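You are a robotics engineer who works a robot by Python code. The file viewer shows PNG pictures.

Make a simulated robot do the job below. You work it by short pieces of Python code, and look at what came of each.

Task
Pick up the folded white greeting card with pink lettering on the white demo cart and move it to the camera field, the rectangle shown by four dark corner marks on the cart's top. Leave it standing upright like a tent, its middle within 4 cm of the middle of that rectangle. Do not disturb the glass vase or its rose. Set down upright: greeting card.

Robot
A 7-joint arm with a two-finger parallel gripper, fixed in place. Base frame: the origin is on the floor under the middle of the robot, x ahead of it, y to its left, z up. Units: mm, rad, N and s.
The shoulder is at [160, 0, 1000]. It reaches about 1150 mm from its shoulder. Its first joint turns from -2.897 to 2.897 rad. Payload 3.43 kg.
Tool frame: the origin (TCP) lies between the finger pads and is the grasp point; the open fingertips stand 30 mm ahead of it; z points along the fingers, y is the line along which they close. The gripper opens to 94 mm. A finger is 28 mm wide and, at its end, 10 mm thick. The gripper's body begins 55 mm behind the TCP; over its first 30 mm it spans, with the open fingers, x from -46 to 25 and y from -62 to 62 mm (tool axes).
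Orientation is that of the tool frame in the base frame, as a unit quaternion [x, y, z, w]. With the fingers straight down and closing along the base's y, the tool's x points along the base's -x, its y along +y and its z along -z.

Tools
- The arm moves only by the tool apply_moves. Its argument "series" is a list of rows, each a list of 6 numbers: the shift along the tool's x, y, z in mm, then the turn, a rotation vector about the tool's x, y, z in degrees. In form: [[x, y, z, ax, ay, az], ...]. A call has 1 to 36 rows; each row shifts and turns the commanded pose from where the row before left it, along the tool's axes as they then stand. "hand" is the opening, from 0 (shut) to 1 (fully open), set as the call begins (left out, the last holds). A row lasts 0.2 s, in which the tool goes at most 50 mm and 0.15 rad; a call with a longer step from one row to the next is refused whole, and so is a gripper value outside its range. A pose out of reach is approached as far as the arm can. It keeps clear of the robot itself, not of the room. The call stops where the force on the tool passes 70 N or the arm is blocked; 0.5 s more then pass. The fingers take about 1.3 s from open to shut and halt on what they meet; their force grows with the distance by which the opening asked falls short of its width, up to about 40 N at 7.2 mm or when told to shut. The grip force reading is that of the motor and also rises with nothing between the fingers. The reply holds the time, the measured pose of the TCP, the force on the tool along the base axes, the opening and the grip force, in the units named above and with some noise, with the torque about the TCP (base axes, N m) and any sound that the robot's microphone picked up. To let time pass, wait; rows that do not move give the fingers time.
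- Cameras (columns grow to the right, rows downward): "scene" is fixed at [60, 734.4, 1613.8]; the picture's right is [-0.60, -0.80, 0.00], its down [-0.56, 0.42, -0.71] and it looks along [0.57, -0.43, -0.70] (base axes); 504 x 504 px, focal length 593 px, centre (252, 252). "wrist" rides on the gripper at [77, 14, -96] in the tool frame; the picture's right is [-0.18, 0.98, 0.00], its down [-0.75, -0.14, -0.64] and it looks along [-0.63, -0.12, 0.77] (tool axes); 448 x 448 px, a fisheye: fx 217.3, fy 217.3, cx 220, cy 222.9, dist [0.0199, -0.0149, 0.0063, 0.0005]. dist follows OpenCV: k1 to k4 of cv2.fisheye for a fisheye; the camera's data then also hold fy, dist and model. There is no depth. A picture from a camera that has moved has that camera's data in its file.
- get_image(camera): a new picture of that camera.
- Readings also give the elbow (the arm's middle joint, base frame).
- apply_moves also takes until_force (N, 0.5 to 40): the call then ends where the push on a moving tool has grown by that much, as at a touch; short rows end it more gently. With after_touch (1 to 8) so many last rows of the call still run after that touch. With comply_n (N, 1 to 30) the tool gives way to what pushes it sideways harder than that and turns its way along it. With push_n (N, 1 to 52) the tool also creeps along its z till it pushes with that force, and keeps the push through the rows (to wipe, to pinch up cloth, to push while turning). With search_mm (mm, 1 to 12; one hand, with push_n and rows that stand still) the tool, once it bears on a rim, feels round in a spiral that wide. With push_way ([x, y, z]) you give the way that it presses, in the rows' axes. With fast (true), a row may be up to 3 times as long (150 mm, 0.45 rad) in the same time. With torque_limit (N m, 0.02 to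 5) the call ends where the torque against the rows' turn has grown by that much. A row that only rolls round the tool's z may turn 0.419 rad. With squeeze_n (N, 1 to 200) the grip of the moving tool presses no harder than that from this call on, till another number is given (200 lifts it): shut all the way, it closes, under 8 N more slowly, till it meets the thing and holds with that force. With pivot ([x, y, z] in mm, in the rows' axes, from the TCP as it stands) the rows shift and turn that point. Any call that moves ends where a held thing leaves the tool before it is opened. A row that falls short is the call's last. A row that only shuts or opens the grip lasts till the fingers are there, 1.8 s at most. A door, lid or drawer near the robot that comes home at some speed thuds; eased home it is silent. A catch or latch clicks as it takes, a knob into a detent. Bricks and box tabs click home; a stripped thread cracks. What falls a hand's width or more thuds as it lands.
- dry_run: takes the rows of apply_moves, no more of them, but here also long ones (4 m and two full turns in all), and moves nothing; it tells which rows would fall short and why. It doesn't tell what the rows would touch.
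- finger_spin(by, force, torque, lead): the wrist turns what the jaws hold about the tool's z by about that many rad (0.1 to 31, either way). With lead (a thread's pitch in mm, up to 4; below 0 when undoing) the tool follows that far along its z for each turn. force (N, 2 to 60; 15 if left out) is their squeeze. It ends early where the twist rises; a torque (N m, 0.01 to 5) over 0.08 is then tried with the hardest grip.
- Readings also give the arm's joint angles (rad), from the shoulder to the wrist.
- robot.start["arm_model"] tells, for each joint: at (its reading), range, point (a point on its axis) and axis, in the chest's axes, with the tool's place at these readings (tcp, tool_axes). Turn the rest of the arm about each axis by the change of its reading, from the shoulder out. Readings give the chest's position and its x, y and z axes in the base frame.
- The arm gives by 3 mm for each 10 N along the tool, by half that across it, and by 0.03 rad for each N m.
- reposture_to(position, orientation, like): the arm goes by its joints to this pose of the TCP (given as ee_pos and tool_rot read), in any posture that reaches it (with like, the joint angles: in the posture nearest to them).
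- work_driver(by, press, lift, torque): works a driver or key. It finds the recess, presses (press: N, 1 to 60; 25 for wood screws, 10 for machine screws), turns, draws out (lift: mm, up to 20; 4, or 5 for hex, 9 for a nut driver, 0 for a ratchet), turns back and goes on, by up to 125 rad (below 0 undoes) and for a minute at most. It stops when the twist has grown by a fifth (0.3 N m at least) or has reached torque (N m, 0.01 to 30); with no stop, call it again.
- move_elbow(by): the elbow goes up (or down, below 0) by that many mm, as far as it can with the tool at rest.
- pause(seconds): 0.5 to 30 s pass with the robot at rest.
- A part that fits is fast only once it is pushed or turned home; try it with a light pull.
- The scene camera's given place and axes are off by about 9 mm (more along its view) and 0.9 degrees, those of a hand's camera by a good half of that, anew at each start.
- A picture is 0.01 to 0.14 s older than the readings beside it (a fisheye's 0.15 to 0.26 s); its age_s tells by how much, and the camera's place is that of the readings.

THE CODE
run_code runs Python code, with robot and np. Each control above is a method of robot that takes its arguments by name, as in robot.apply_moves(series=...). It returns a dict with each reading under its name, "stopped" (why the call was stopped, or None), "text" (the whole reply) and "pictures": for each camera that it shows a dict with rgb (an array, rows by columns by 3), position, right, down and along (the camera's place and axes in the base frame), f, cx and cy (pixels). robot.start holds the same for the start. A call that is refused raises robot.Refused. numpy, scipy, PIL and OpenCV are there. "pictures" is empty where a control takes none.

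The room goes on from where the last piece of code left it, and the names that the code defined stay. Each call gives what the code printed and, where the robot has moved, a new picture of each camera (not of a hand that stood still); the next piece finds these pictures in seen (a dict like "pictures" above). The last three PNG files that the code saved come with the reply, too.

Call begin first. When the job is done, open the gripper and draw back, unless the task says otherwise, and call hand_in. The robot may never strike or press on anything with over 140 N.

Request:
begin()

```text
The code runs in /workdir/runs/start0.
clock: 0.0
ee_pos: [612.4, -66.5, 1168.1]
tool_rot: [0.0, 1.0, 0.001, 0.0]
force: [0.1, 0.5, -0.8]
torque: [-0.02, -0.03, 0.01]
gripper_width: 94.1
grasp_force: 0.0
joint angles: [0.138, -0.023, -0.009, 1.976, 0.0, 1.189, -0.147]
elbow: [188.7, -5.1, 1500.3]
chest position: [160.5, 0.0, 997.7]
chest axes: [[1.0, 0.0004, -0.0005], [-0.0004, 1.0, 0.0], [0.0005, 0.0, 1.0]]
at 0 s; pictures: scene, wrist
```

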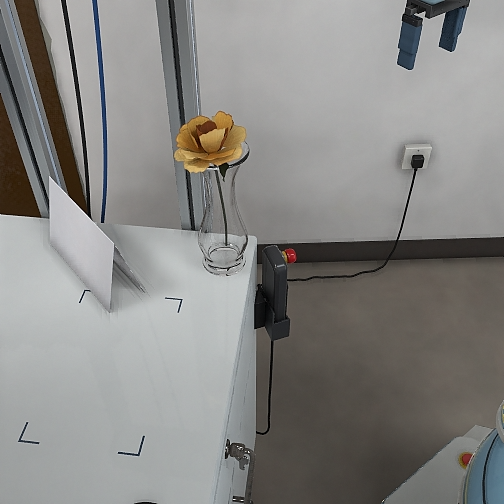

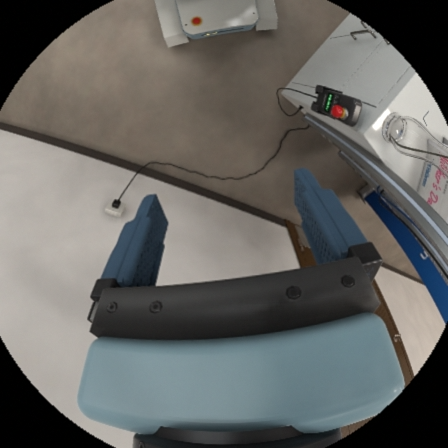

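```python
import pprint
from PIL import Image
s=robot.start
for k,v in s.items():
    if k!='pictures': print(k, v)
for c,p in s['pictures'].items():
    print(c,{k:v for k,v in p.items() if k!='rgb'})
    Image.fromarray(p['rgb']).resize((1344,1344),Image.LANCZOS).save(c+'0.png')
```

```text
stopped None
text clock: 0.0
ee_pos: [612.4, -66.5, 1168.1]
tool_rot: [0.0, 1.0, 0.001, 0.0]
force: [0.1, 0.5, -0.8]
torque: [-0.02, -0.03, 0.01]
gripper_width: 94.1
grasp_force: 0.0
joint angles: [0.138, -0.023, -0.009, 1.976, 0.0, 1.189, -0.147]
elbow: [188.7, -5.1, 1500.3]
chest position: [160.5, 0.0, 997.7]
chest axes: [[1.0, 0.0004, -0.0005], [-0.0004, 1.0, 0.0], [0.0005, 0.0, 1.0]]
clock 0.0
ee_pos [612.4, -66.5, 1168.1]
tool_rot [0.0, 1.0, 0.001, 0.0]
force [0.1, 0.5, -0.8]
torque [-0.02, -0.03, 0.01]
gripper_width 94.1
grasp_force 0.0
joint angles [0.138, -0.023, -0.009, 1.976, 0.0, 1.189, -0.147]
elbow [188.7, -5.1, 1500.3]
chest position [160.5, 0.0, 997.7]
chest axes [[1.0, 0.0004, -0.0005], [-0.0004, 1.0, 0.0], [0.0005, 0.0, 1.0]]
arm_model {'at': [0.13806, -0.02251, -0.00838, 1.97536, -0.00017, 1.18857, -0.14678], 'range': [[-2.86234, 2.86234], [-1.46608, 2.05949], [-2.56563, 2.56563], [0.03491, 2.56563], [-2.86234, 2.86234], [-2.00713, 2.00713], [-3.00197, 3.00197]], 'point': [[-0.4, 0.0, -158.5], [-0.5, 0.0, 1.5], [-3.9, 0.5, 151.0], [30.6, -4.7, 500.6], [176.2, -26.2, 487.7], [452.0, -66.9, 375.8], [452.1, -66.9, 305.8]], 'axis': [[0.0005, 0.0, -1.0], [0.1376, 0.9905, 0.0001], [-0.0227, 0.0031, 0.9997], [0.1459, 0.9893, 0.0003], [0.9181, -0.1353, -0.3725], [0.1458, 0.9893, 0.0], [0.0005, 0.0, -1.0]], 'slides': [False, False, False, False, False, False, False], 'tcp': [452.1, -66.9, 170.8], 'tool_axes': [[-1.0, -0.0004, -0.0005], [-0.0004, 1.0, 0.0], [0.0005, 0.0, -1.0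]]}
scene {'position': array([  60. ,  734.4, 1613.8]), 'right': array([-0.603 , -0.7978,  0.    ]), 'down': array([-0.5619,  0.4247, -0.7099]), 'along': array([ 0.5663, -0.428 , -0.7043]), 'f': 593.3, 'cx': 252.0, 'cy': 252.0, 'age_s': 0.063}
wrist {'position': array([ 537.2,  -51.1, 1263.8]), 'right': array([1.825e-01, 9.833e-01, 7.000e-04]), 'down': array([ 0.7546, -0.1405,  0.641 ]), 'along': array([ 0.6304, -0.1164, -0.7675]), 'f': 217.3, 'cx': 220.0, 'cy': 222.9, 'fy': 217.3, 'dist': array([ 0.0199, -0.0149,  0.0063,  0.0005]), 'model': 'fisheye', 'age_s': 0.254}
at 0 s; pictures: scene0.png, wrist0.png
```

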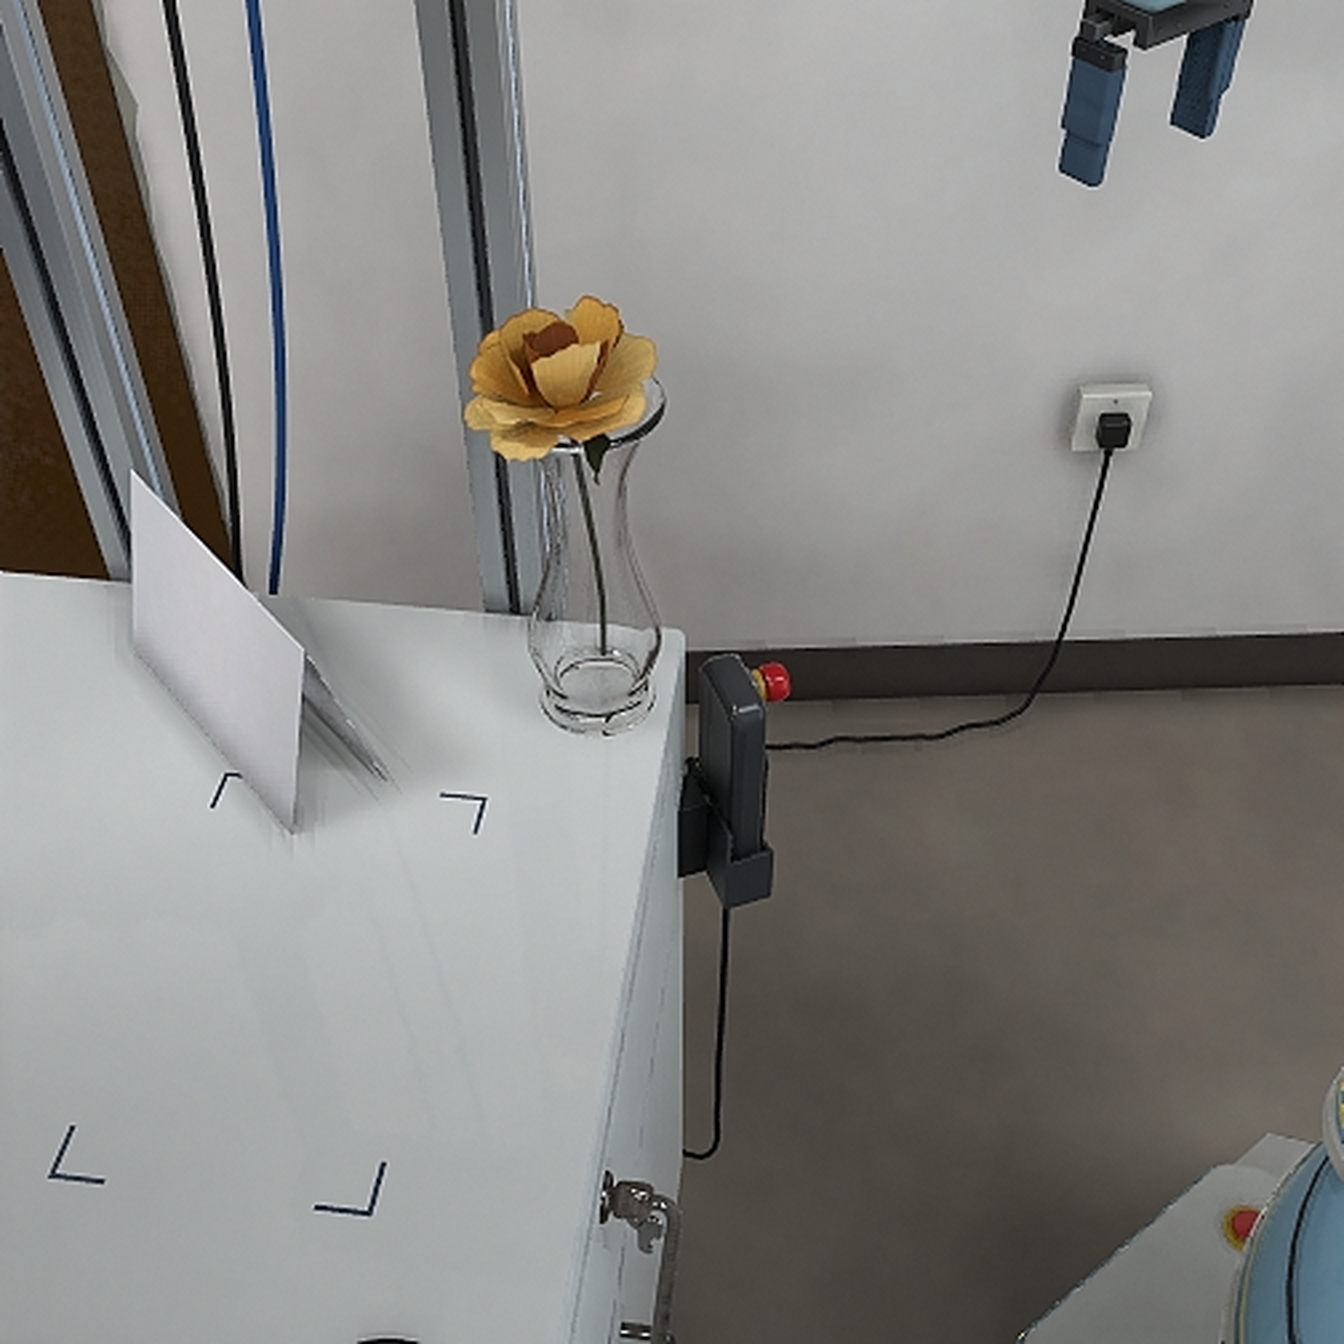

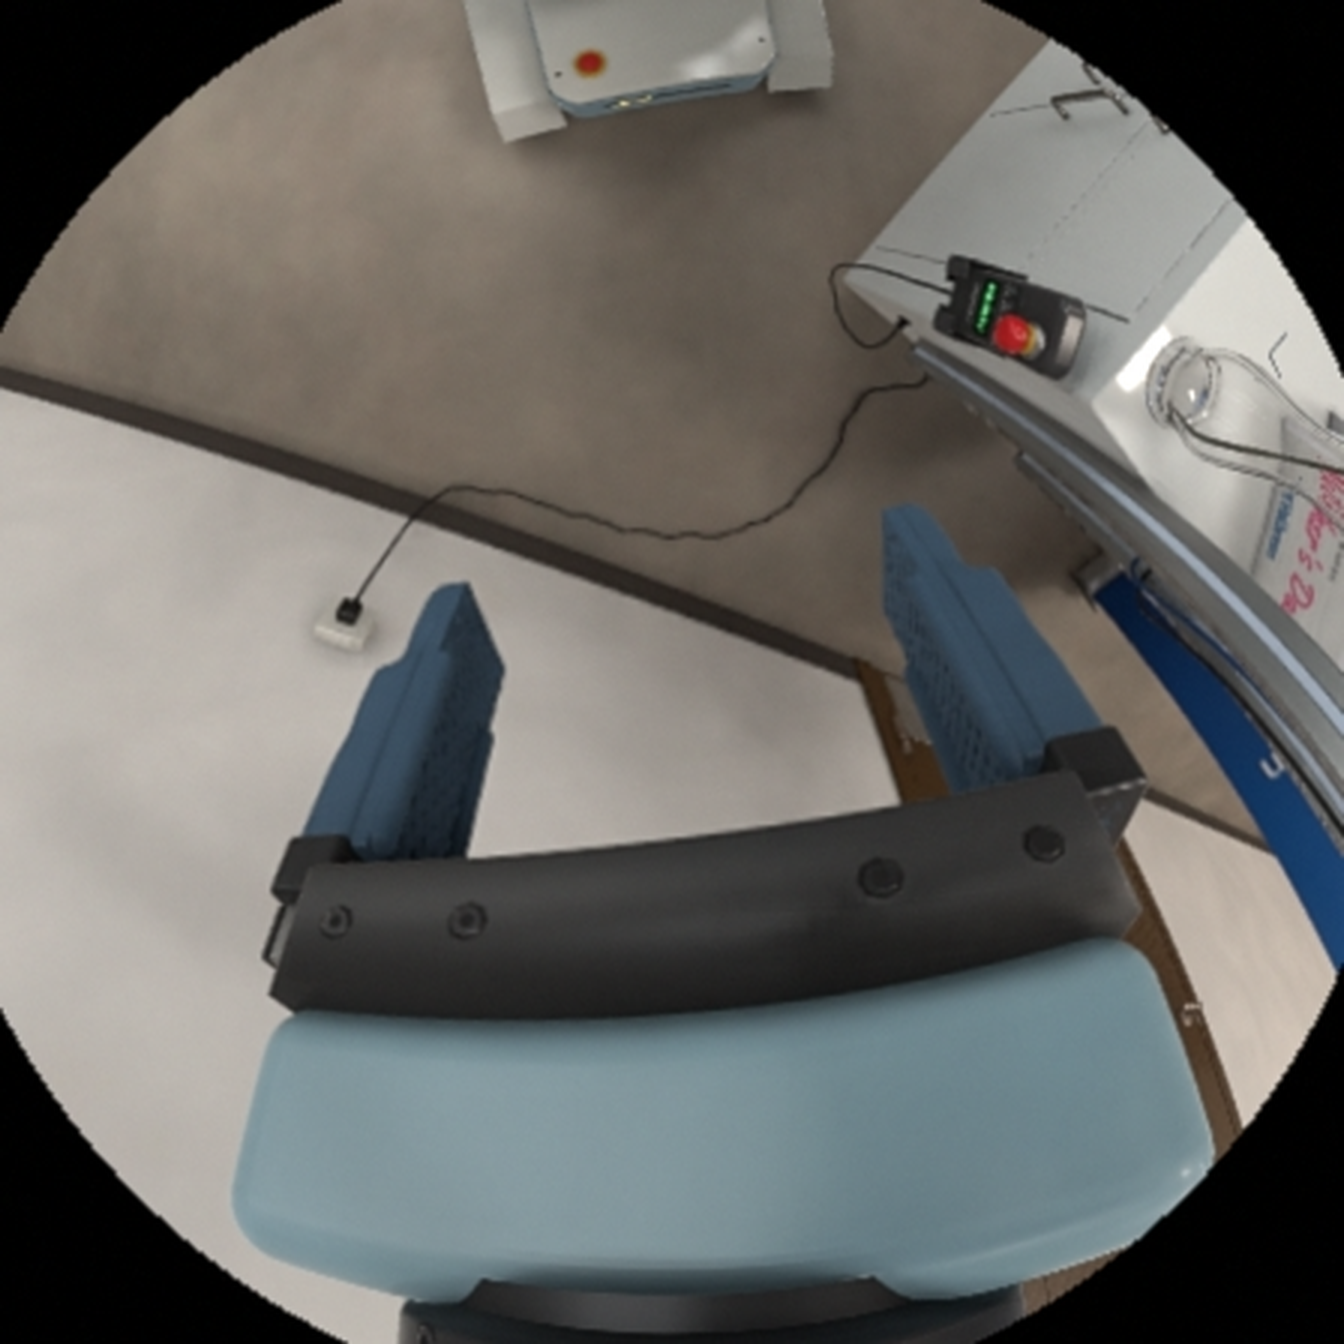

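```python
import cv2
from scipy.spatial.transform import Rotation as Rot
def ray(p,u,v):
    if p.get('model')=='fisheye':
        K=np.array([[p['f'],0,p['cx']],[0,p['fy'],p['cy']],[0,0,1.]])
        xd=(u-p['cx'])/p['f']; yd=(v-p['cy'])/p['fy']
        td=np.hypot(xd,yd); k=p['dist']; t=td
        for i in range(20):
            t=td/(1+k[0]*t**2+k[1]*t**4+k[2]*t**6+k[3]*t**8)
        d=np.array([np.sin(t)*xd/max(td,1e-9),np.sin(t)*yd/max(td,1e-9),np.cos(t)])
    else:
        d=np.array([(u-p['cx'])/p['f'],(v-p['cy'])/p['f'],1.])
    w=d[0]*np.array(p['right'])+d[1]*np.array(p['down'])+d[2]*np.array(p['along'])
    return np.array(p['position'],float),w/np.linalg.norm(w)
def proj(p,X):
    d=np.array(X,float)-p['position']
    c=np.array([d@p['right'],d@p['down'],d@p['along']])
    if p.get('model')=='fisheye':
        r=np.hypot(c[0],c[1]); t=np.arctan2(r,c[2]); k=p['dist']
        td=t*(1+k[0]*t**2+k[1]*t**4+k[2]*t**6+k[3]*t**8)
        return np.array([p['cx']+p['f']*td*c[0]/r,p['cy']+p['fy']*td*c[1]/r])
    return np.array([p['cx']+p['f']*c[0]/c[2],p['cy']+p['f']*c[1]/c[2]])
def tri(*rs):
    A=np.zeros((3,3));b=np.zeros(3)
    for o,d in rs:
        M=np.eye(3)-np.outer(d,d);A+=M;b+=M@o
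    X=np.linalg.solve(A,b)
    return X,[round(float(np.linalg.norm(np.cross(X-o,d))),1) for o,d in rs]
def atz(r,z):
    o,d=r; return o+d*(z-o[2])/d[2]
S0=s['pictures']['scene'];W0=s['pictures']['wrist']
def sr(u,v,k=1344/504): return ray(S0,(u+.5)/k-.5,(v+.5)/k-.5)
def wr(u,v,k=3): return ray(W0,(u+.5)/k-.5,(v+.5)/k-.5)
print('vase',tri(sr(598,695),wr(1182,385)))
print('corner',tri(sr(685,632),wr(1090,400)))
print('mark',tri(sr(486,799),wr(1270,352)))
print('estop',tri(sr(778,682),wr(1012,333)))
print('plug',tri(sr(1113,430),wr(348,610)))
for z in (780,800,850):
  print(z)
  for n,uv in dict(m1=(486,799),m2=(227,774),m3=(51,1175),m4=(371,1214),cb1=(294,833),cb2=(135,650),cb3=(387,780),vase=(598,695),post=(505,612),post2=(118,580)).items():
    print(n,atz(sr(*uv),z).round())
```

```text
vase (array([675.15431417, 326.9372043 , 856.51651226]), [5.8, 5.8])
corner (array([690.69330117, 240.40326143, 852.15144609]), [7.3, 7.3])
mark (array([644.37601798, 433.86273852, 852.61035791]), [7.0, 7.0])
estop (array([647.28429103, 191.51414959, 810.8583799 ]), [4.8, 4.8])
plug (array([ 974.30479877, -624.2718349 ,  484.33108659]), [5.6, 5.6])
780
m1 [709. 406. 780.]
m2 [839. 539. 780.]
m3 [621. 753. 780.]
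m4 [491. 619. 780.]
cb1 [762. 526. 780.]
cb2 [996. 539. 780.]
cb3 [766. 452. 780.]
vase [745. 286. 780.]
post [863. 291. 780.]
post2 [1080.  517.  780.]
800
m1 [694. 414. 800.]
m2 [820. 543. 800.]
m3 [607. 752. 800.]
m4 [480. 622. 800.]
cb1 [746. 531. 800.]
cb2 [974. 543. 800.]
cb3 [749. 458. 800.]
vase [729. 297. 800.]
post [844. 302. 800.]
post2 [1056.  522.  800.]
850
m1 [655. 433. 850.]
m2 [773. 555. 850.]
m3 [573. 751. 850.]
m4 [454. 629. 850.]
cb1 [703. 544. 850.]
cb2 [918. 555. 850.]
cb3 [707. 475. 850.]
vase [688. 323. 850.]
post [795. 329. 850.]
post2 [994. 535. 850.]
at 0 s; pictures: none, as the robot has not moved
```

```python
state={'r':s}
def cur():
    r=state['r']; return np.array(r['ee_pos'],float),Rot.from_quat(r['tool_rot'])
def mkR(z,x):
    z=np.array(z,float);z/=np.linalg.norm(z);x=np.array(x,float);x=x-z*(x@z);x/=np.linalg.norm(x)
    return Rot.from_matrix(np.c_[x,np.cross(z,x),z])
def rows_to(p1,R1,step=30,ang=0.1,p0=None,R0=None):
    if p0 is None: p0,R0=cur()
    p1=np.array(p1,float)
    rv=(R0.inv()*R1).as_rotvec()
    n=int(max(1,np.ceil(np.linalg.norm(p1-p0)/step),np.ceil(np.linalg.norm(rv)/ang)))
    rows=[]
    for i in range(n):
        Ri=R0*Rot.from_rotvec(rv*i/n)
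        rows.append([float(a) for a in list(Ri.inv().apply((p1-p0)/n))+list(np.degrees(rv/n))])
    return rows
def brief(r):
    print({k:r.get(k) for k in ['stopped','ee_pos','tool_rot','force','gripper_width','grasp_force','joint angles','elbow']})
    extra=[l for l in r['text'].split('\n') if l.split(':')[0] not in ('clock','ee_pos','tool_rot','force','torque','gripper_width','grasp_force','joint angles','elbow','chest position','chest axes')]
    if extra: print(extra)
def go(p1,R1=None,step=30,ang=0.1,**kw):
    if R1 is None: R1=cur()[1]
    rows=rows_to(p1,R1,step,ang)
    for i in range(0,len(rows),36):
        r=robot.apply_moves(series=rows[i:i+36],**kw); state['r']=r
        if r['stopped']: break
    brief(r); return r
def snap(name,cam='wrist',k=3,rot=0):
    r=robot.get_image(camera=cam); p=r['pictures'][cam]
    im=Image.fromarray(p['rgb']); im=im.resize((int(im.width*k),int(im.height*k)),Image.LANCZOS)
    if rot: im=im.rotate(rot)
    im.save(name+'.png'); return p
R1=mkR([0.5,0.75,-0.25],[0,0,-1])
p1=[520,30,1230]
print(robot.dry_run(series=rows_to(p1,R1))['text'])
```

```text
every row is in reach
at 0 s; pictures: scene, wrist
```

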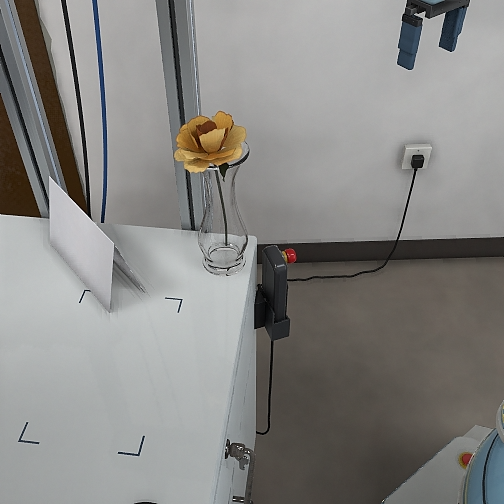

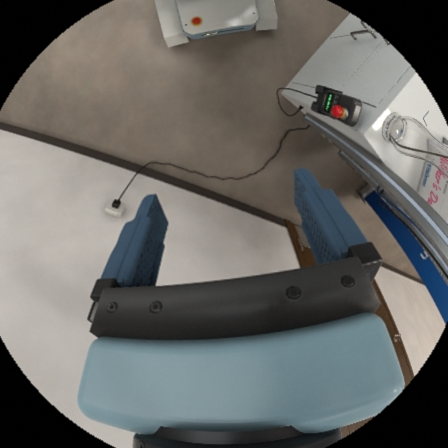

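```python
r=go([540,70,1230],R1)
W1=snap('w1',rot=180)
```

```text
{'stopped': None, 'ee_pos': [539.9, 69.0, 1228.5], 'tool_rot': [-0.377, 0.701, 0.285, 0.534], 'force': [-0.3, -0.2, -0.1], 'gripper_width': 94.1, 'grasp_force': 0.1, 'joint angles': [-0.342, -0.367, -0.527, 2.447, 1.395, 0.972, -2.056], 'elbow': [31.0, -65.0, 1475.9]}
["joints allow a turn about the tool's z of: [5.061, -0.873]"]
at 4 s; pictures: scene, wrist, w1.png
```

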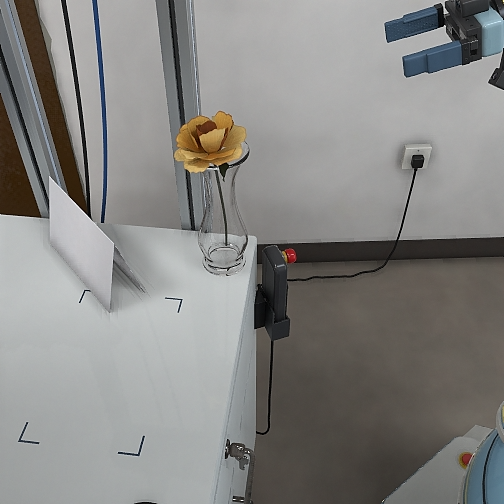

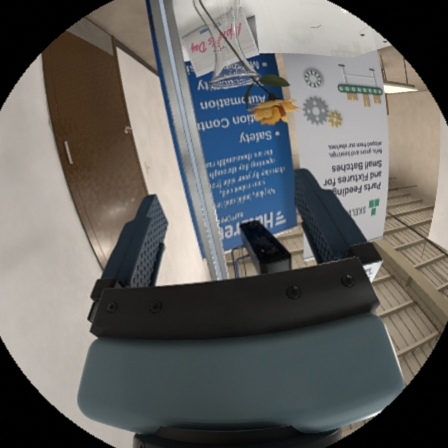

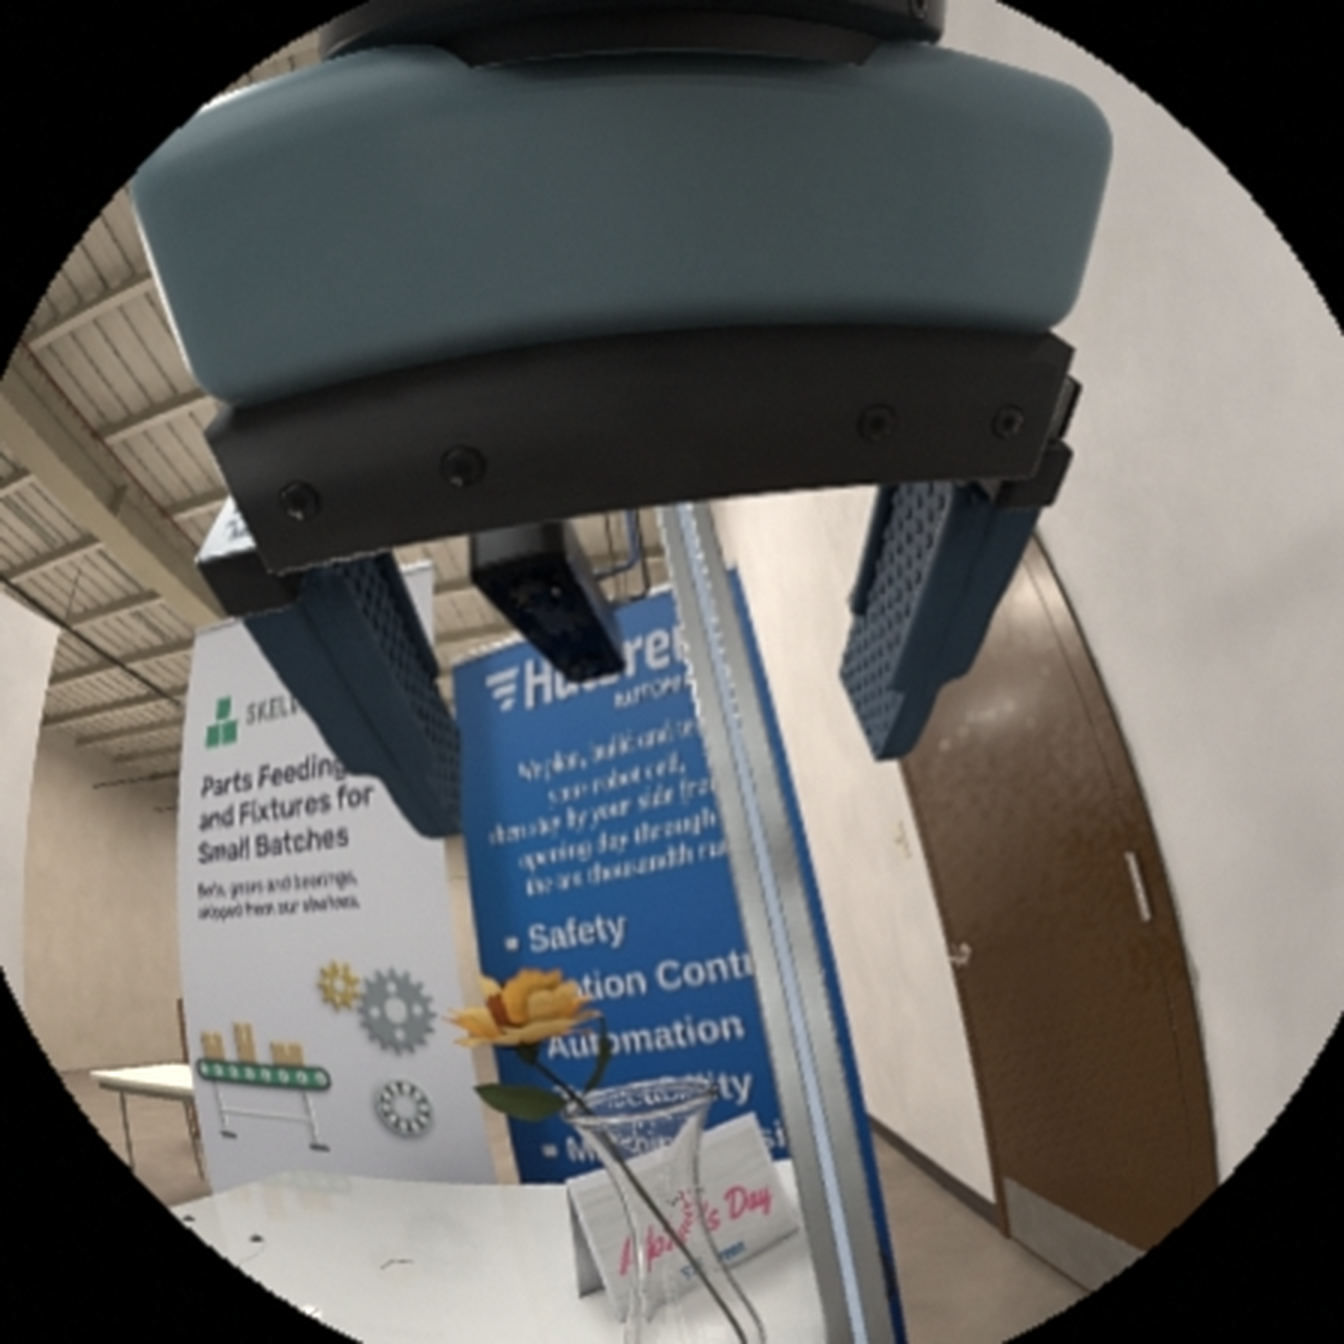

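```python
R2=mkR([0.45,0.8,0.2],[0,0,-1])
p2=[540,90,1350]
print(robot.dry_run(series=rows_to(p2,R2))['text'])
r=go(p2,R2)
W2=snap('w2',rot=180)
```

```text
every row is in reach
{'stopped': None, 'ee_pos': [541.1, 90.9, 1352.1], 'tool_rot': [-0.316, 0.543, 0.392, 0.672], 'force': [-0.9, -0.3, 0.6], 'gripper_width': 94.1, 'grasp_force': 0.1, 'joint angles': [-0.45, -0.391, -0.555, 2.391, 1.812, 1.203, -2.192], 'elbow': [28.4, -89.5, 1471.8]}
["joints allow a turn about the tool's z of: [5.236, -0.698]"]
at 6 s; pictures: scene, wrist, w2.png
```

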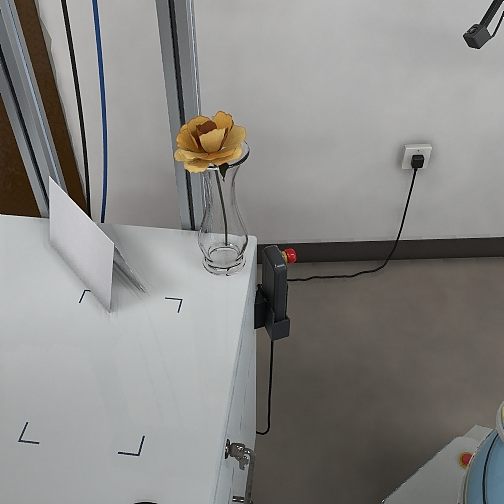

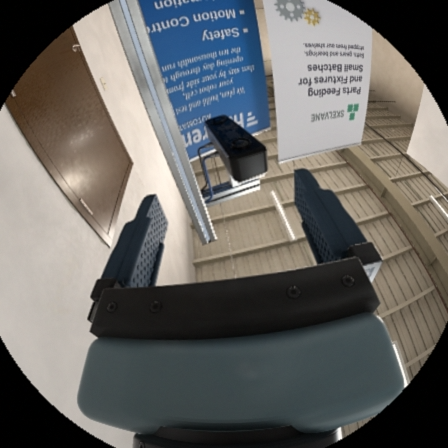

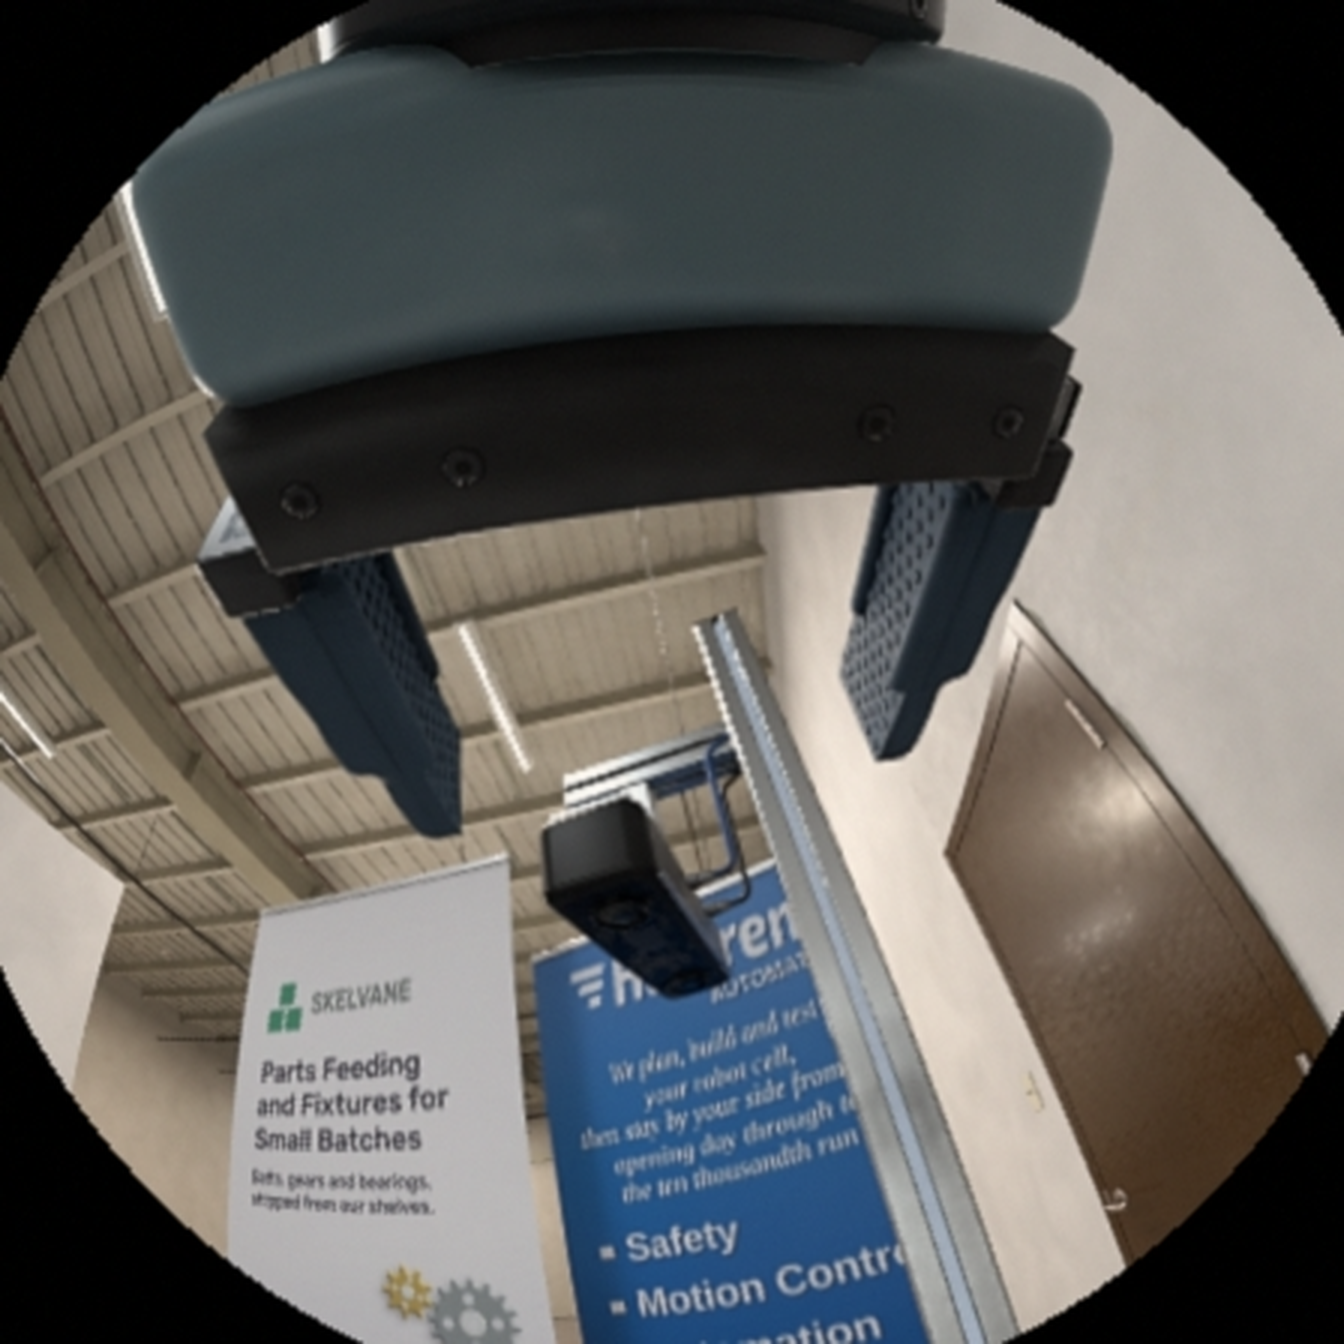

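```python
def wq(p,u,v,rot=False,k=3):
    if rot: u=448*k-1-u; v=448*k-1-v
    return ray(p,(u+.5)/k-.5,(v+.5)/k-.5)
print('box near-left-bottom',tri(wq(W1,472,572,1),wq(W2,548,897,1)))
print('box near-right-bottom',tri(wq(W1,560,555,1),wq(W2,640,876,1)))
print('box far-right-bottom',tri(wq(W1,624,672,1),wq(W2,729,981,1)))
print('box far-left-bottom',tri(wq(W1,570,682,1),wq(W2,668,997,1)))
print('rose',tri(wq(W1,525,1005,1),sr(560,375)))
print('rose left',atz(wq(W1,445,1018,1),1110))
print('leaf',tri(wq(W1,478,1092,1),sr(597,480)))
print('ridge near',tri(wq(W1,567,1180,1),sr(303,652)))
print('ridge far',tri(wq(W1,755,1113,1),sr(132,470)))
print('base near L',tri(wq(W1,580,1297,1),sr(294,833)))
print('base near R',tri(wq(W1,622,1322,1),sr(387,780)))
```

```text
box near-left-bottom (array([ 900.18485755, 1132.38147466, 2033.54354694]), [4.5, 4.5])
box near-right-bottom (array([1080.19171465, 1042.72366673, 2061.90021599]), [5.5, 5.5])
box far-right-bottom (array([1398.10926895, 1280.50339786, 1932.10500844]), [15.7, 15.7])
box far-left-bottom (array([1675.85831135, 2056.46654815, 2283.58488519]), [11.0, 11.0])
rose (array([ 628.36445552,  375.82448033, 1159.69595798]), [0.4, 0.4])
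rose left [ 794.72509135 1154.29933099 1110.        ]
leaf (array([ 592.64428436,  378.48750479, 1112.16818198]), [4.3, 4.3])
ridge near (array([696.02019791, 514.09599943, 992.57021658]), [2.0, 2.0])
ridge far (array([915.8234422 , 521.86552452, 991.74014955]), [0.4, 0.4])
base near L (array([695.43870493, 545.50239088, 857.3979266 ]), [1.3, 1.3])
base near R (array([698.81954187, 477.99433278, 856.71892097]), [1.8, 1.8])
at 6 s; pictures: none, as the robot has not moved
```

```python
R3=mkR([0.85,0.5,-0.05],[0,0,-1])
p3=[440,400,1400]
print(robot.dry_run(series=rows_to(p3,R3))['text'])
r=go(p3,R3)
W3=snap('w3',rot=180)
```

```text
would fall short: row 11 (row 11: the arm would meet the robot's body; short by 20.0 mm and 0.035 rad; another posture of the arm reaches the last pose)
{'stopped': None, 'ee_pos': [444.1, 381.4, 1398.2], 'tool_rot': [-0.202, 0.691, 0.194, 0.666], 'force': [0.0, -0.5, 0.0], 'gripper_width': 94.1, 'grasp_force': 0.1, 'joint angles': [0.087, -0.658, 0.723, 2.211, 2.634, 0.115, -2.222], 'elbow': [-114.5, 54.3, 1412.8]}
["out of reach, approached as far as the arm can: row 11 (row 11: the arm would meet the robot's body; short by 20.0 mm and 0.035 rad)", "joints allow a turn about the tool's z of: [5.411, 0.0]"]
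at 8 s; pictures: scene, wrist, w3.png
```

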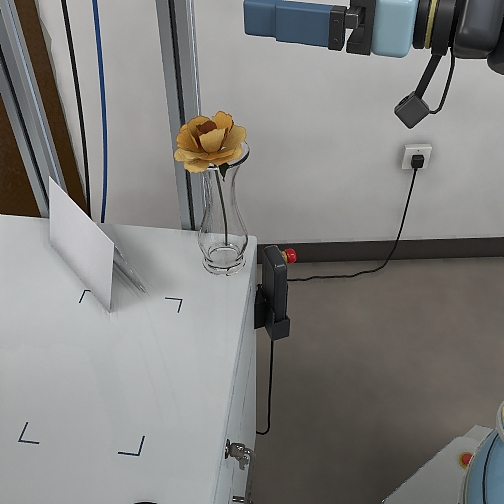

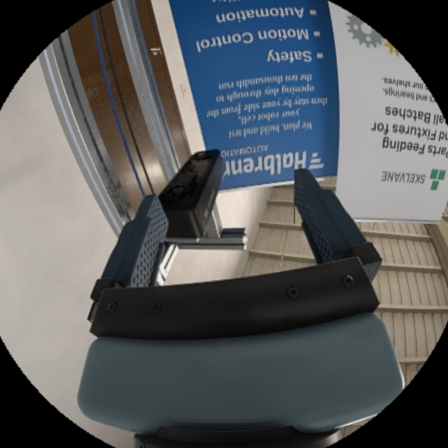

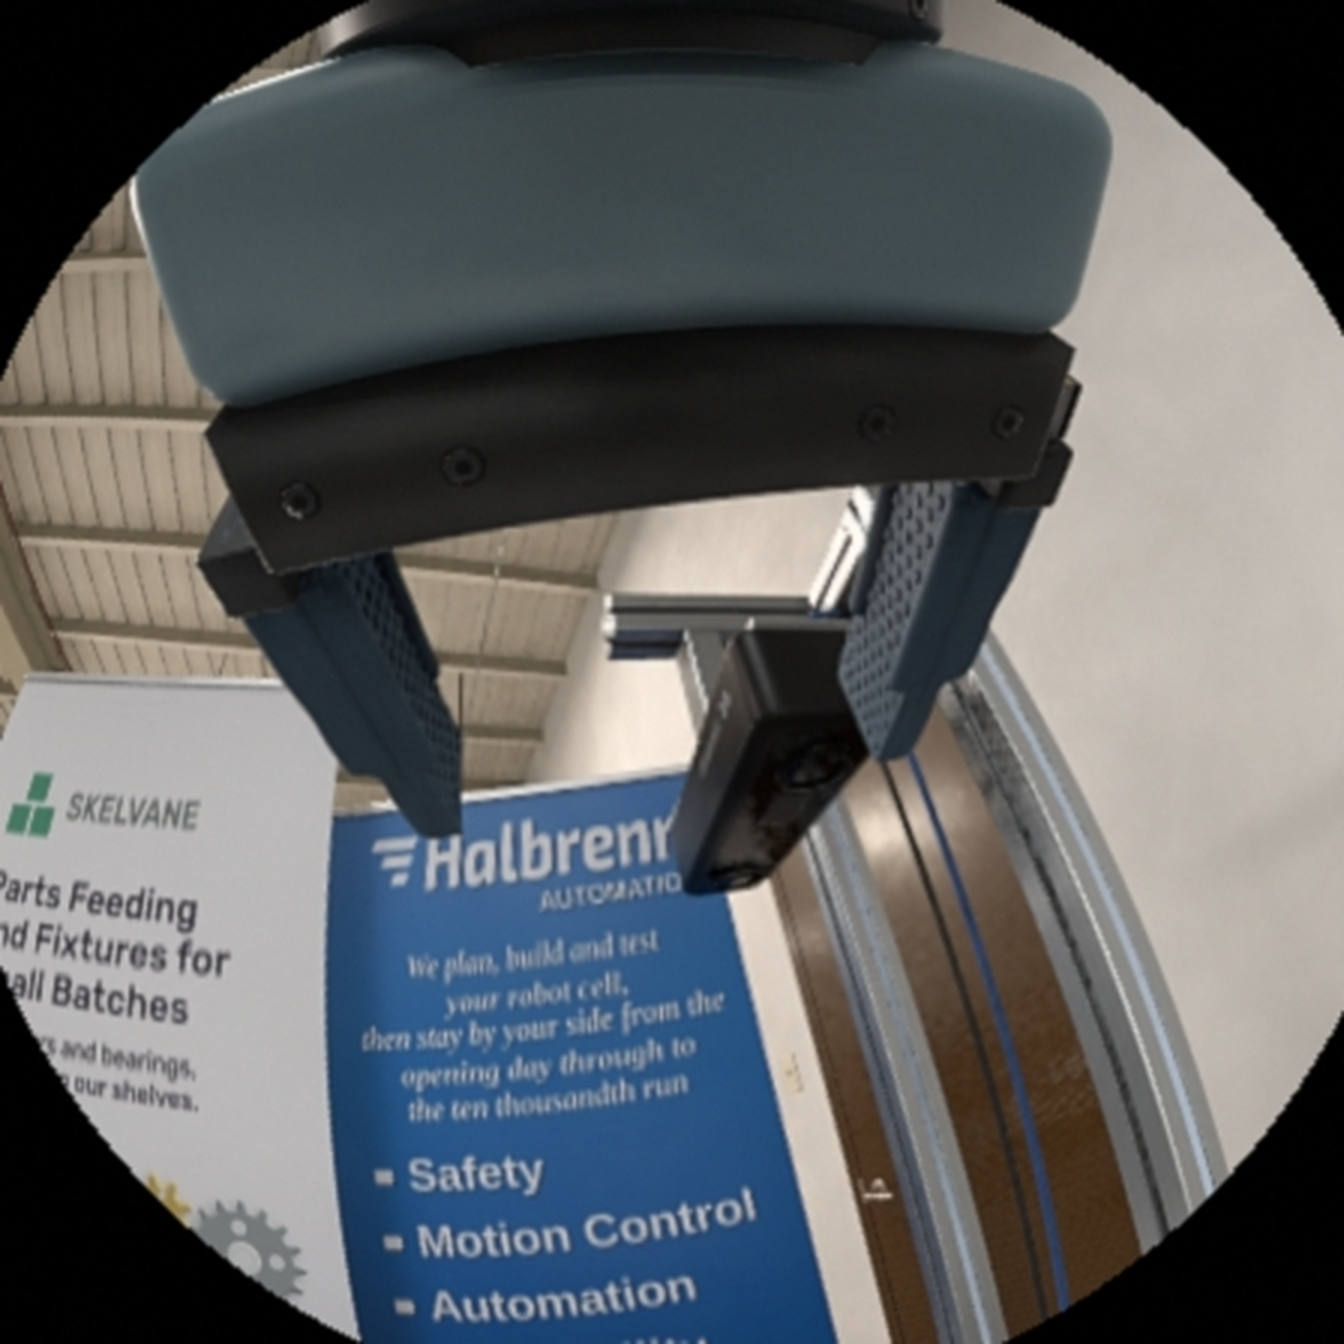

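```python
print('box near-left-bottom',tri(wq(W1,472,572,1),wq(W2,548,897,1),wq(W3,772,715,1)))
print('box far-left-bottom',tri(wq(W1,570,682,1),wq(W2,668,997,1),wq(W3,688,893,1)))
print('lens near',tri(wq(W2,618,912,1),wq(W3,812,765,1)))
print('lens far',tri(wq(W2,682,982,1),wq(W3,735,878,1)))
print('beam end',tri(wq(W2,566,780,1),wq(W3,607,600,1)))
print(W1['position'],W2['position'],W3['position'])
```

```text
box near-left-bottom (array([ 632.67865483,  417.09038772, 1511.67782794]), [7.6, 15.4, 8.1])
box far-left-bottom (array([ 812.05336559,  580.19488684, 1509.25843672]), [12.1, 25.8, 13.8])
lens near (array([ 689.58851576,  416.85090359, 1509.55366543]), [14.0, 14.0])
lens far (array([ 800.88771695,  528.9496783 , 1507.69448306]), [19.1, 19.1])
beam end (array([ 718.40488608,  554.14112089, 1773.82097884]), [20.6, 20.6])
[ 465.3  -16.8 1180.6] [ 489.4   30.3 1257. ] [ 352.6  339.3 1324.2]
at 8 s; pictures: none, as the robot has not moved
```

```python
r=robot.pause(seconds=1.0); state['r']=r; brief(r)
W3b=snap('w3b',rot=180)
print({k:v for k,v in W3.items() if k!='rgb'});print({k:v for k,v in W3b.items() if k!='rgb'})
print({k:v for k,v in W2.items() if k!='rgb'})
```

```text
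{'stopped': None, 'ee_pos': [444.2, 380.9, 1398.1], 'tool_rot': [-0.203, 0.691, 0.195, 0.666], 'force': [0.2, 0.0, 0.5], 'gripper_width': 94.1, 'grasp_force': 0.0, 'joint angles': [0.084, -0.656, 0.719, 2.211, 2.632, 0.117, -2.224], 'elbow': [-114.3, 48.8, 1414.5]}
['mean force: [-0.17, -0.17, 0.24]']
{'position': array([ 352.6,  339.3, 1324.2]), 'right': array([-0.5229,  0.8324,  0.1836]), 'down': array([-0.4437, -0.4498,  0.7751]), 'along': array([0.7278, 0.3239, 0.6045]), 'f': 217.3, 'cx': 220.0, 'cy': 222.9, 'fy': 217.3, 'dist': array([ 0.0199, -0.0149,  0.0063,  0.0005]), 'model': 'fisheye', 'age_s': 0.252}
{'position': array([ 352.8,  340. , 1323.6]), 'right': array([-0.5245,  0.8314,  0.1835]), 'down': array([-0.4415, -0.4499,  0.7763]), 'along': array([0.728 , 0.3262, 0.603 ]), 'f': 217.3, 'cx': 220.0, 'cy': 222.9, 'fy': 217.3, 'dist': array([ 0.0199, -0.0149,  0.0063,  0.0005]), 'model': 'fisheye', 'age_s': 0.251}
{'position': array([ 489.4,   30.3, 1257. ]), 'right': array([-0.8743,  0.4513,  0.179 ]), 'down': array([-0.2654, -0.753 ,  0.6022]), 'along': array([0.4065, 0.4789, 0.7781]), 'f': 217.3, 'cx': 220.0, 'cy': 222.9, 'fy': 217.3, 'dist': array([ 0.0199, -0.0149,  0.0063,  0.0005]), 'model': 'fisheye', 'age_s': 0.256}
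at 9 s; pictures: scene, wrist, w3b.png
```

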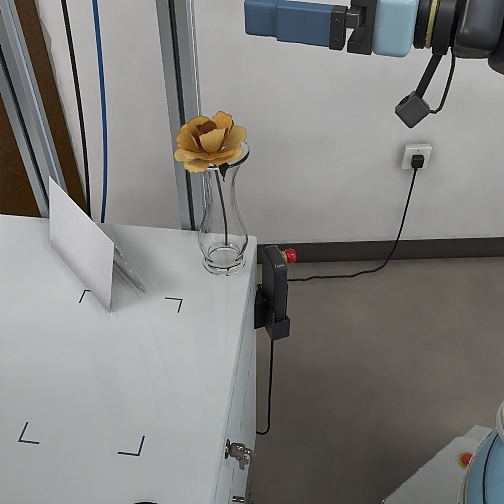

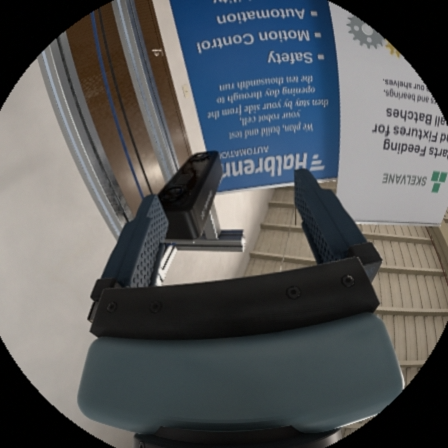

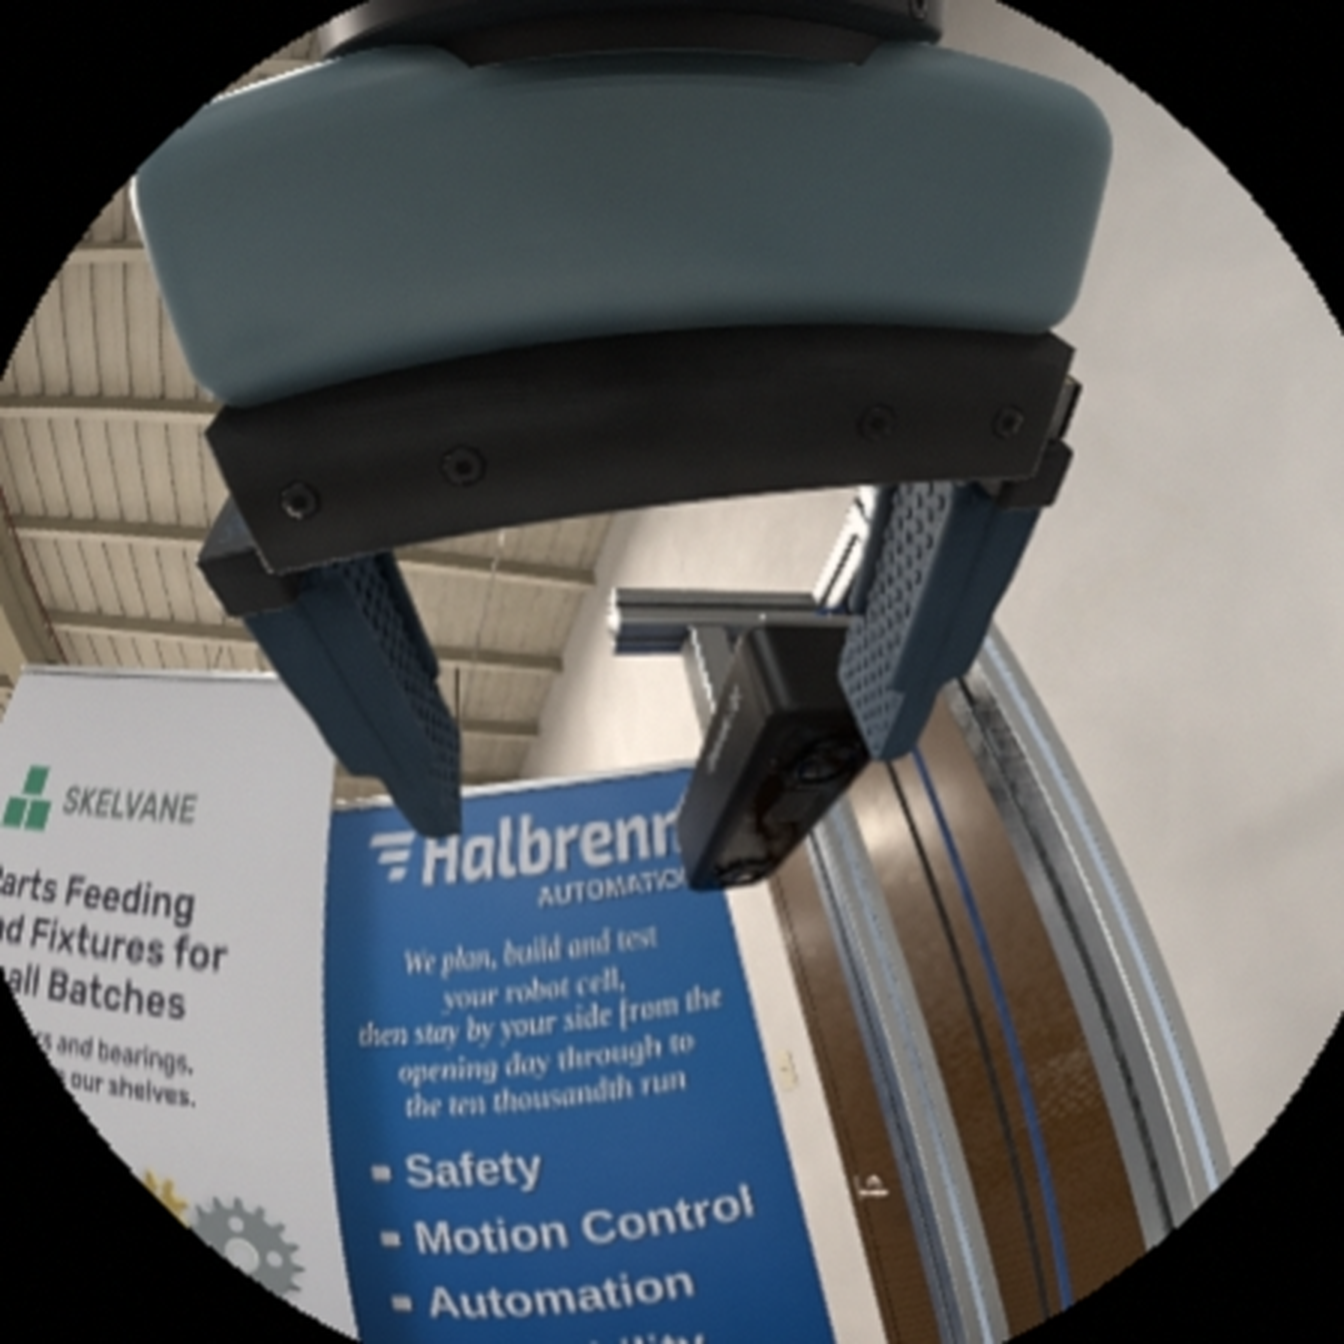

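```python
am=s['arm_model']; CH=np.array([160.5,0,997.7])
def fk(q):
    pts=np.array(am['point'],float).copy(); ax=np.array(am['axis'],float).copy()
    tcp=np.array(am['tcp'],float); T=np.array(am['tool_axes'],float).T
    for i in range(7):
        Rr=Rot.from_rotvec(ax[i]/np.linalg.norm(ax[i])*(q[i]-am['at'][i])).as_matrix(); c=pts[i].copy()
        pts[i+1:]=(pts[i+1:]-c)@Rr.T+c; ax[i+1:]=ax[i+1:]@Rr.T
        tcp=Rr@(tcp-c)+c; T=Rr@T
    return tcp+CH,Rot.from_matrix(T),pts+CH
t,Rr,pts=fk(state['r']['joint angles']); print(t,Rr.as_quat(),pts.round())
from scipy.optimize import least_squares
lo=np.array(am['range'])[:,0];hi=np.array(am['range'])[:,1]
def ik(p,R,q0,w=0.5):
    q0=np.clip(np.array(q0,float),lo+1e-3,hi-1e-3)
    def f(q):
        t,Rr,_=fk(q); return np.r_[t-p,300*(Rr*R.inv()).as_rotvec(),w*(q-q0)]
    o=least_squares(f,q0,bounds=(lo,hi)); return o.x,np.linalg.norm(o.fun[:6])
def segd(P,a,b):
    t=np.clip((P-a)@(b-a)/((b-a)@(b-a)),0,1); return np.linalg.norm(a+t*(b-a)-P)
ROSE=np.array([628,376,1160.]);LEAF=np.array([595,378,1112.]);VT=np.array([680,327,1080.])
def clear(q):
    t,Rr,pts=fk(q); cam=t+Rr.apply([77,14,-96])
    out={}
    for n,P in dict(rose=ROSE,leaf=LEAF,vase=VT).items():
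        out[n]=[int(segd(P,pts[3],pts[5])),int(segd(P,pts[5],t)),int(np.linalg.norm(cam-P))]
    return out,pts[3].round(),pts[5].round()
def graspR(a,side=1,yaw=2.,half=14.):
    a,yaw,half=np.radians([a,yaw,half])
    e=np.array([np.cos(yaw),np.sin(yaw),0]);l=np.array([-np.sin(yaw),np.cos(yaw),0]);up=np.array([0,0,1.])
    dn=side*l*np.sin(half)-up*np.cos(half)
    return mkR(np.cos(a)*e+np.sin(a)*dn,-dn)
rng=np.random.default_rng(0)
for side,p in ((1,[700,535,905]),(-1,[700,490,905])):
  print('side',side)
  for i in range(10):
    q0=np.array([0.9,0.5,0,1.8,0,0,0])+rng.normal(size=7)*[.3,.2,.4,.1,1.5,.8,1.5]
    q,e=ik(np.array(p),graspR(30,side),q0)
    if e<1: print(q.round(2),clear(q))
```

```text
[ 443.68733172  380.49774548 1399.02259076] [-0.2025236   0.69006185  0.19463157  0.66702128] [[ 160.    0.  839.]
 [ 160.   -0.  999.]
 [  69.    8. 1118.]
 [-115.   52. 1414.]
 [   6.  133. 1438.]
 [ 271.  270. 1406.]
 [ 330.  308. 1404.]]
side 1
[-0.38  0.86  0.78  1.89  1.02 -1.16  2.56] ({'rose': [111, 227, 189], 'leaf': [73, 180, 163], 'vase': [170, 237, 179]}, array([ 518.,  175., 1302.]), array([ 523.,  504., 1004.]))
[-1.73  1.13 -1.18  1.89 -0.57 -0.15 -1.13] ({'rose': [226, 226, 189], 'leaf': [180, 180, 163], 'vase': [248, 237, 179]}, array([ 125.,  459., 1195.]), array([ 523.,  504., 1004.]))
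[-0.55  0.76  0.52  1.89  1.08 -1.    2.66] ({'rose': [130, 227, 189], 'leaf': [95, 180, 163], 'vase': [196, 237, 179]}, array([ 464.,  213., 1334.]), array([ 523.,  504., 1004.]))
[-1.52  0.86 -0.79  1.89  1.05 -0.29 -3.  ] ({'rose': [218, 227, 189], 'leaf': [173, 180, 163], 'vase': [248, 237, 179]}, array([ 210.,  397., 1300.]), array([ 523.,  504., 1004.]))
[-0.47  0.8   0.65  1.89  1.05 -1.07  2.62] ({'rose': [120, 227, 189], 'leaf': [85, 180, 163], 'vase': [185, 237, 179]}, array([ 489.,  195., 1321.]), array([ 523.,  504., 1004.]))
[-0.47  0.8   0.64  1.89  1.05 -1.07  2.62] ({'rose': [121, 227, 189], 'leaf': [86, 180, 163], 'vase': [186, 237, 179]}, array([ 487.,  197., 1322.]), array([ 523.,  504., 1004.]))
[-1.76  1.19 -1.24  1.89  2.29  0.19  2.34] ({'rose': [227, 227, 189], 'leaf': [180, 180, 163], 'vase': [248, 237, 179]}, array([ 113.,  468., 1169.]), array([ 523.,  504., 1004.]))
[-0.27  0.96  0.96  1.89  0.95 -1.28  2.47] ({'rose': [102, 227, 189], 'leaf': [59, 180, 163], 'vase': [147, 237, 179]}, array([ 558.,  146., 1264.]), array([ 523.,  504., 1004.]))
[-0.41  0.83  0.73  1.89  1.03 -1.12  2.58] ({'rose': [114, 227, 189], 'leaf': [78, 180, 163], 'vase': [176, 237, 179]}, array([ 506.,  183., 1310.]), array([ 523.,  504., 1004.]))
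[-1.52  0.86 -0.79  1.89  1.05 -0.29 -3.  ] ({'rose': [218, 227, 189], 'leaf': [173, 180, 163], 'vase': [248, 237, 179]}, array([ 210.,  397., 1300.]), array([ 523.,  504., 1004.]))
side -1
[-0.29  0.95  0.93  1.88  1.13 -1.45  2.03] ({'rose': [103, 228, 190], 'leaf': [62, 182, 166], 'vase': [152, 223, 187]}, array([ 552.,  154., 1270.]), array([ 522.,  509., 1004.]))
[-0.48  0.8   0.64  1.88 -1.89  1.24 -1.03] ({'rose': [122, 228, 190], 'leaf': [88, 182, 166], 'vase': [188, 223, 187]}, array([ 487.,  199., 1321.]), array([ 522.,  509., 1004.]))
[-0.51  0.79  0.6   1.88 -1.88  1.22 -1.02] ({'rose': [126, 228, 190], 'leaf': [91, 182, 166], 'vase': [192, 223, 187]}, array([ 479.,  205., 1326.]), array([ 522.,  509., 1004.]))
[-0.51  0.79  0.6   1.88  1.26 -1.21  2.12] ({'rose': [126, 228, 190], 'leaf': [91, 182, 166], 'vase': [192, 223, 187]}, array([ 478.,  206., 1326.]), array([ 522.,  509., 1004.]))
[-0.35  0.89  0.84  1.88  1.17 -1.38  2.06] ({'rose': [107, 228, 190], 'leaf': [69, 182, 166], 'vase': [165, 223, 187]}, array([ 531.,  169., 1290.]), array([ 522.,  509., 1004.]))
[-0.39  0.86  0.78  1.88  1.2  -1.33  2.08] ({'rose': [112, 228, 190], 'leaf': [75, 182, 166], 'vase': [173, 223, 187]}, array([ 516.,  179., 1301.]), array([ 522.,  509., 1004.]))
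[-0.68  0.73  0.36  1.88  1.33 -1.07  2.17] ({'rose': [145, 228, 190], 'leaf': [111, 182, 166], 'vase': [212, 223, 187]}, array([ 431.,  239., 1345.]), array([ 522.,  509., 1004.]))
[-0.46  0.81  0.66  1.88 -1.9   1.26 -1.03] ({'rose': [120, 228, 190], 'leaf': [86, 182, 166], 'vase': [186, 223, 187]}, array([ 492.,  196., 1318.]), array([ 522.,  509., 1004.]))
[-0.84  0.7   0.14  1.88 -1.75  0.95 -0.95] ({'rose': [163, 228, 190], 'leaf': [127, 182, 166], 'vase': [226, 223, 187]}, array([ 390.,  268., 1353.]), array([ 522.,  509., 1004.]))
[-0.26  0.98  0.99  1.88  1.1  -1.5   2.  ] ({'rose': [101, 228, 190], 'leaf': [58, 182, 166], 'vase': [145, 223, 187]}, array([ 564.,  145., 1256.]), array([ 522.,  509., 1004.]))
at 9 s; pictures: none, as the robot has not moved
```

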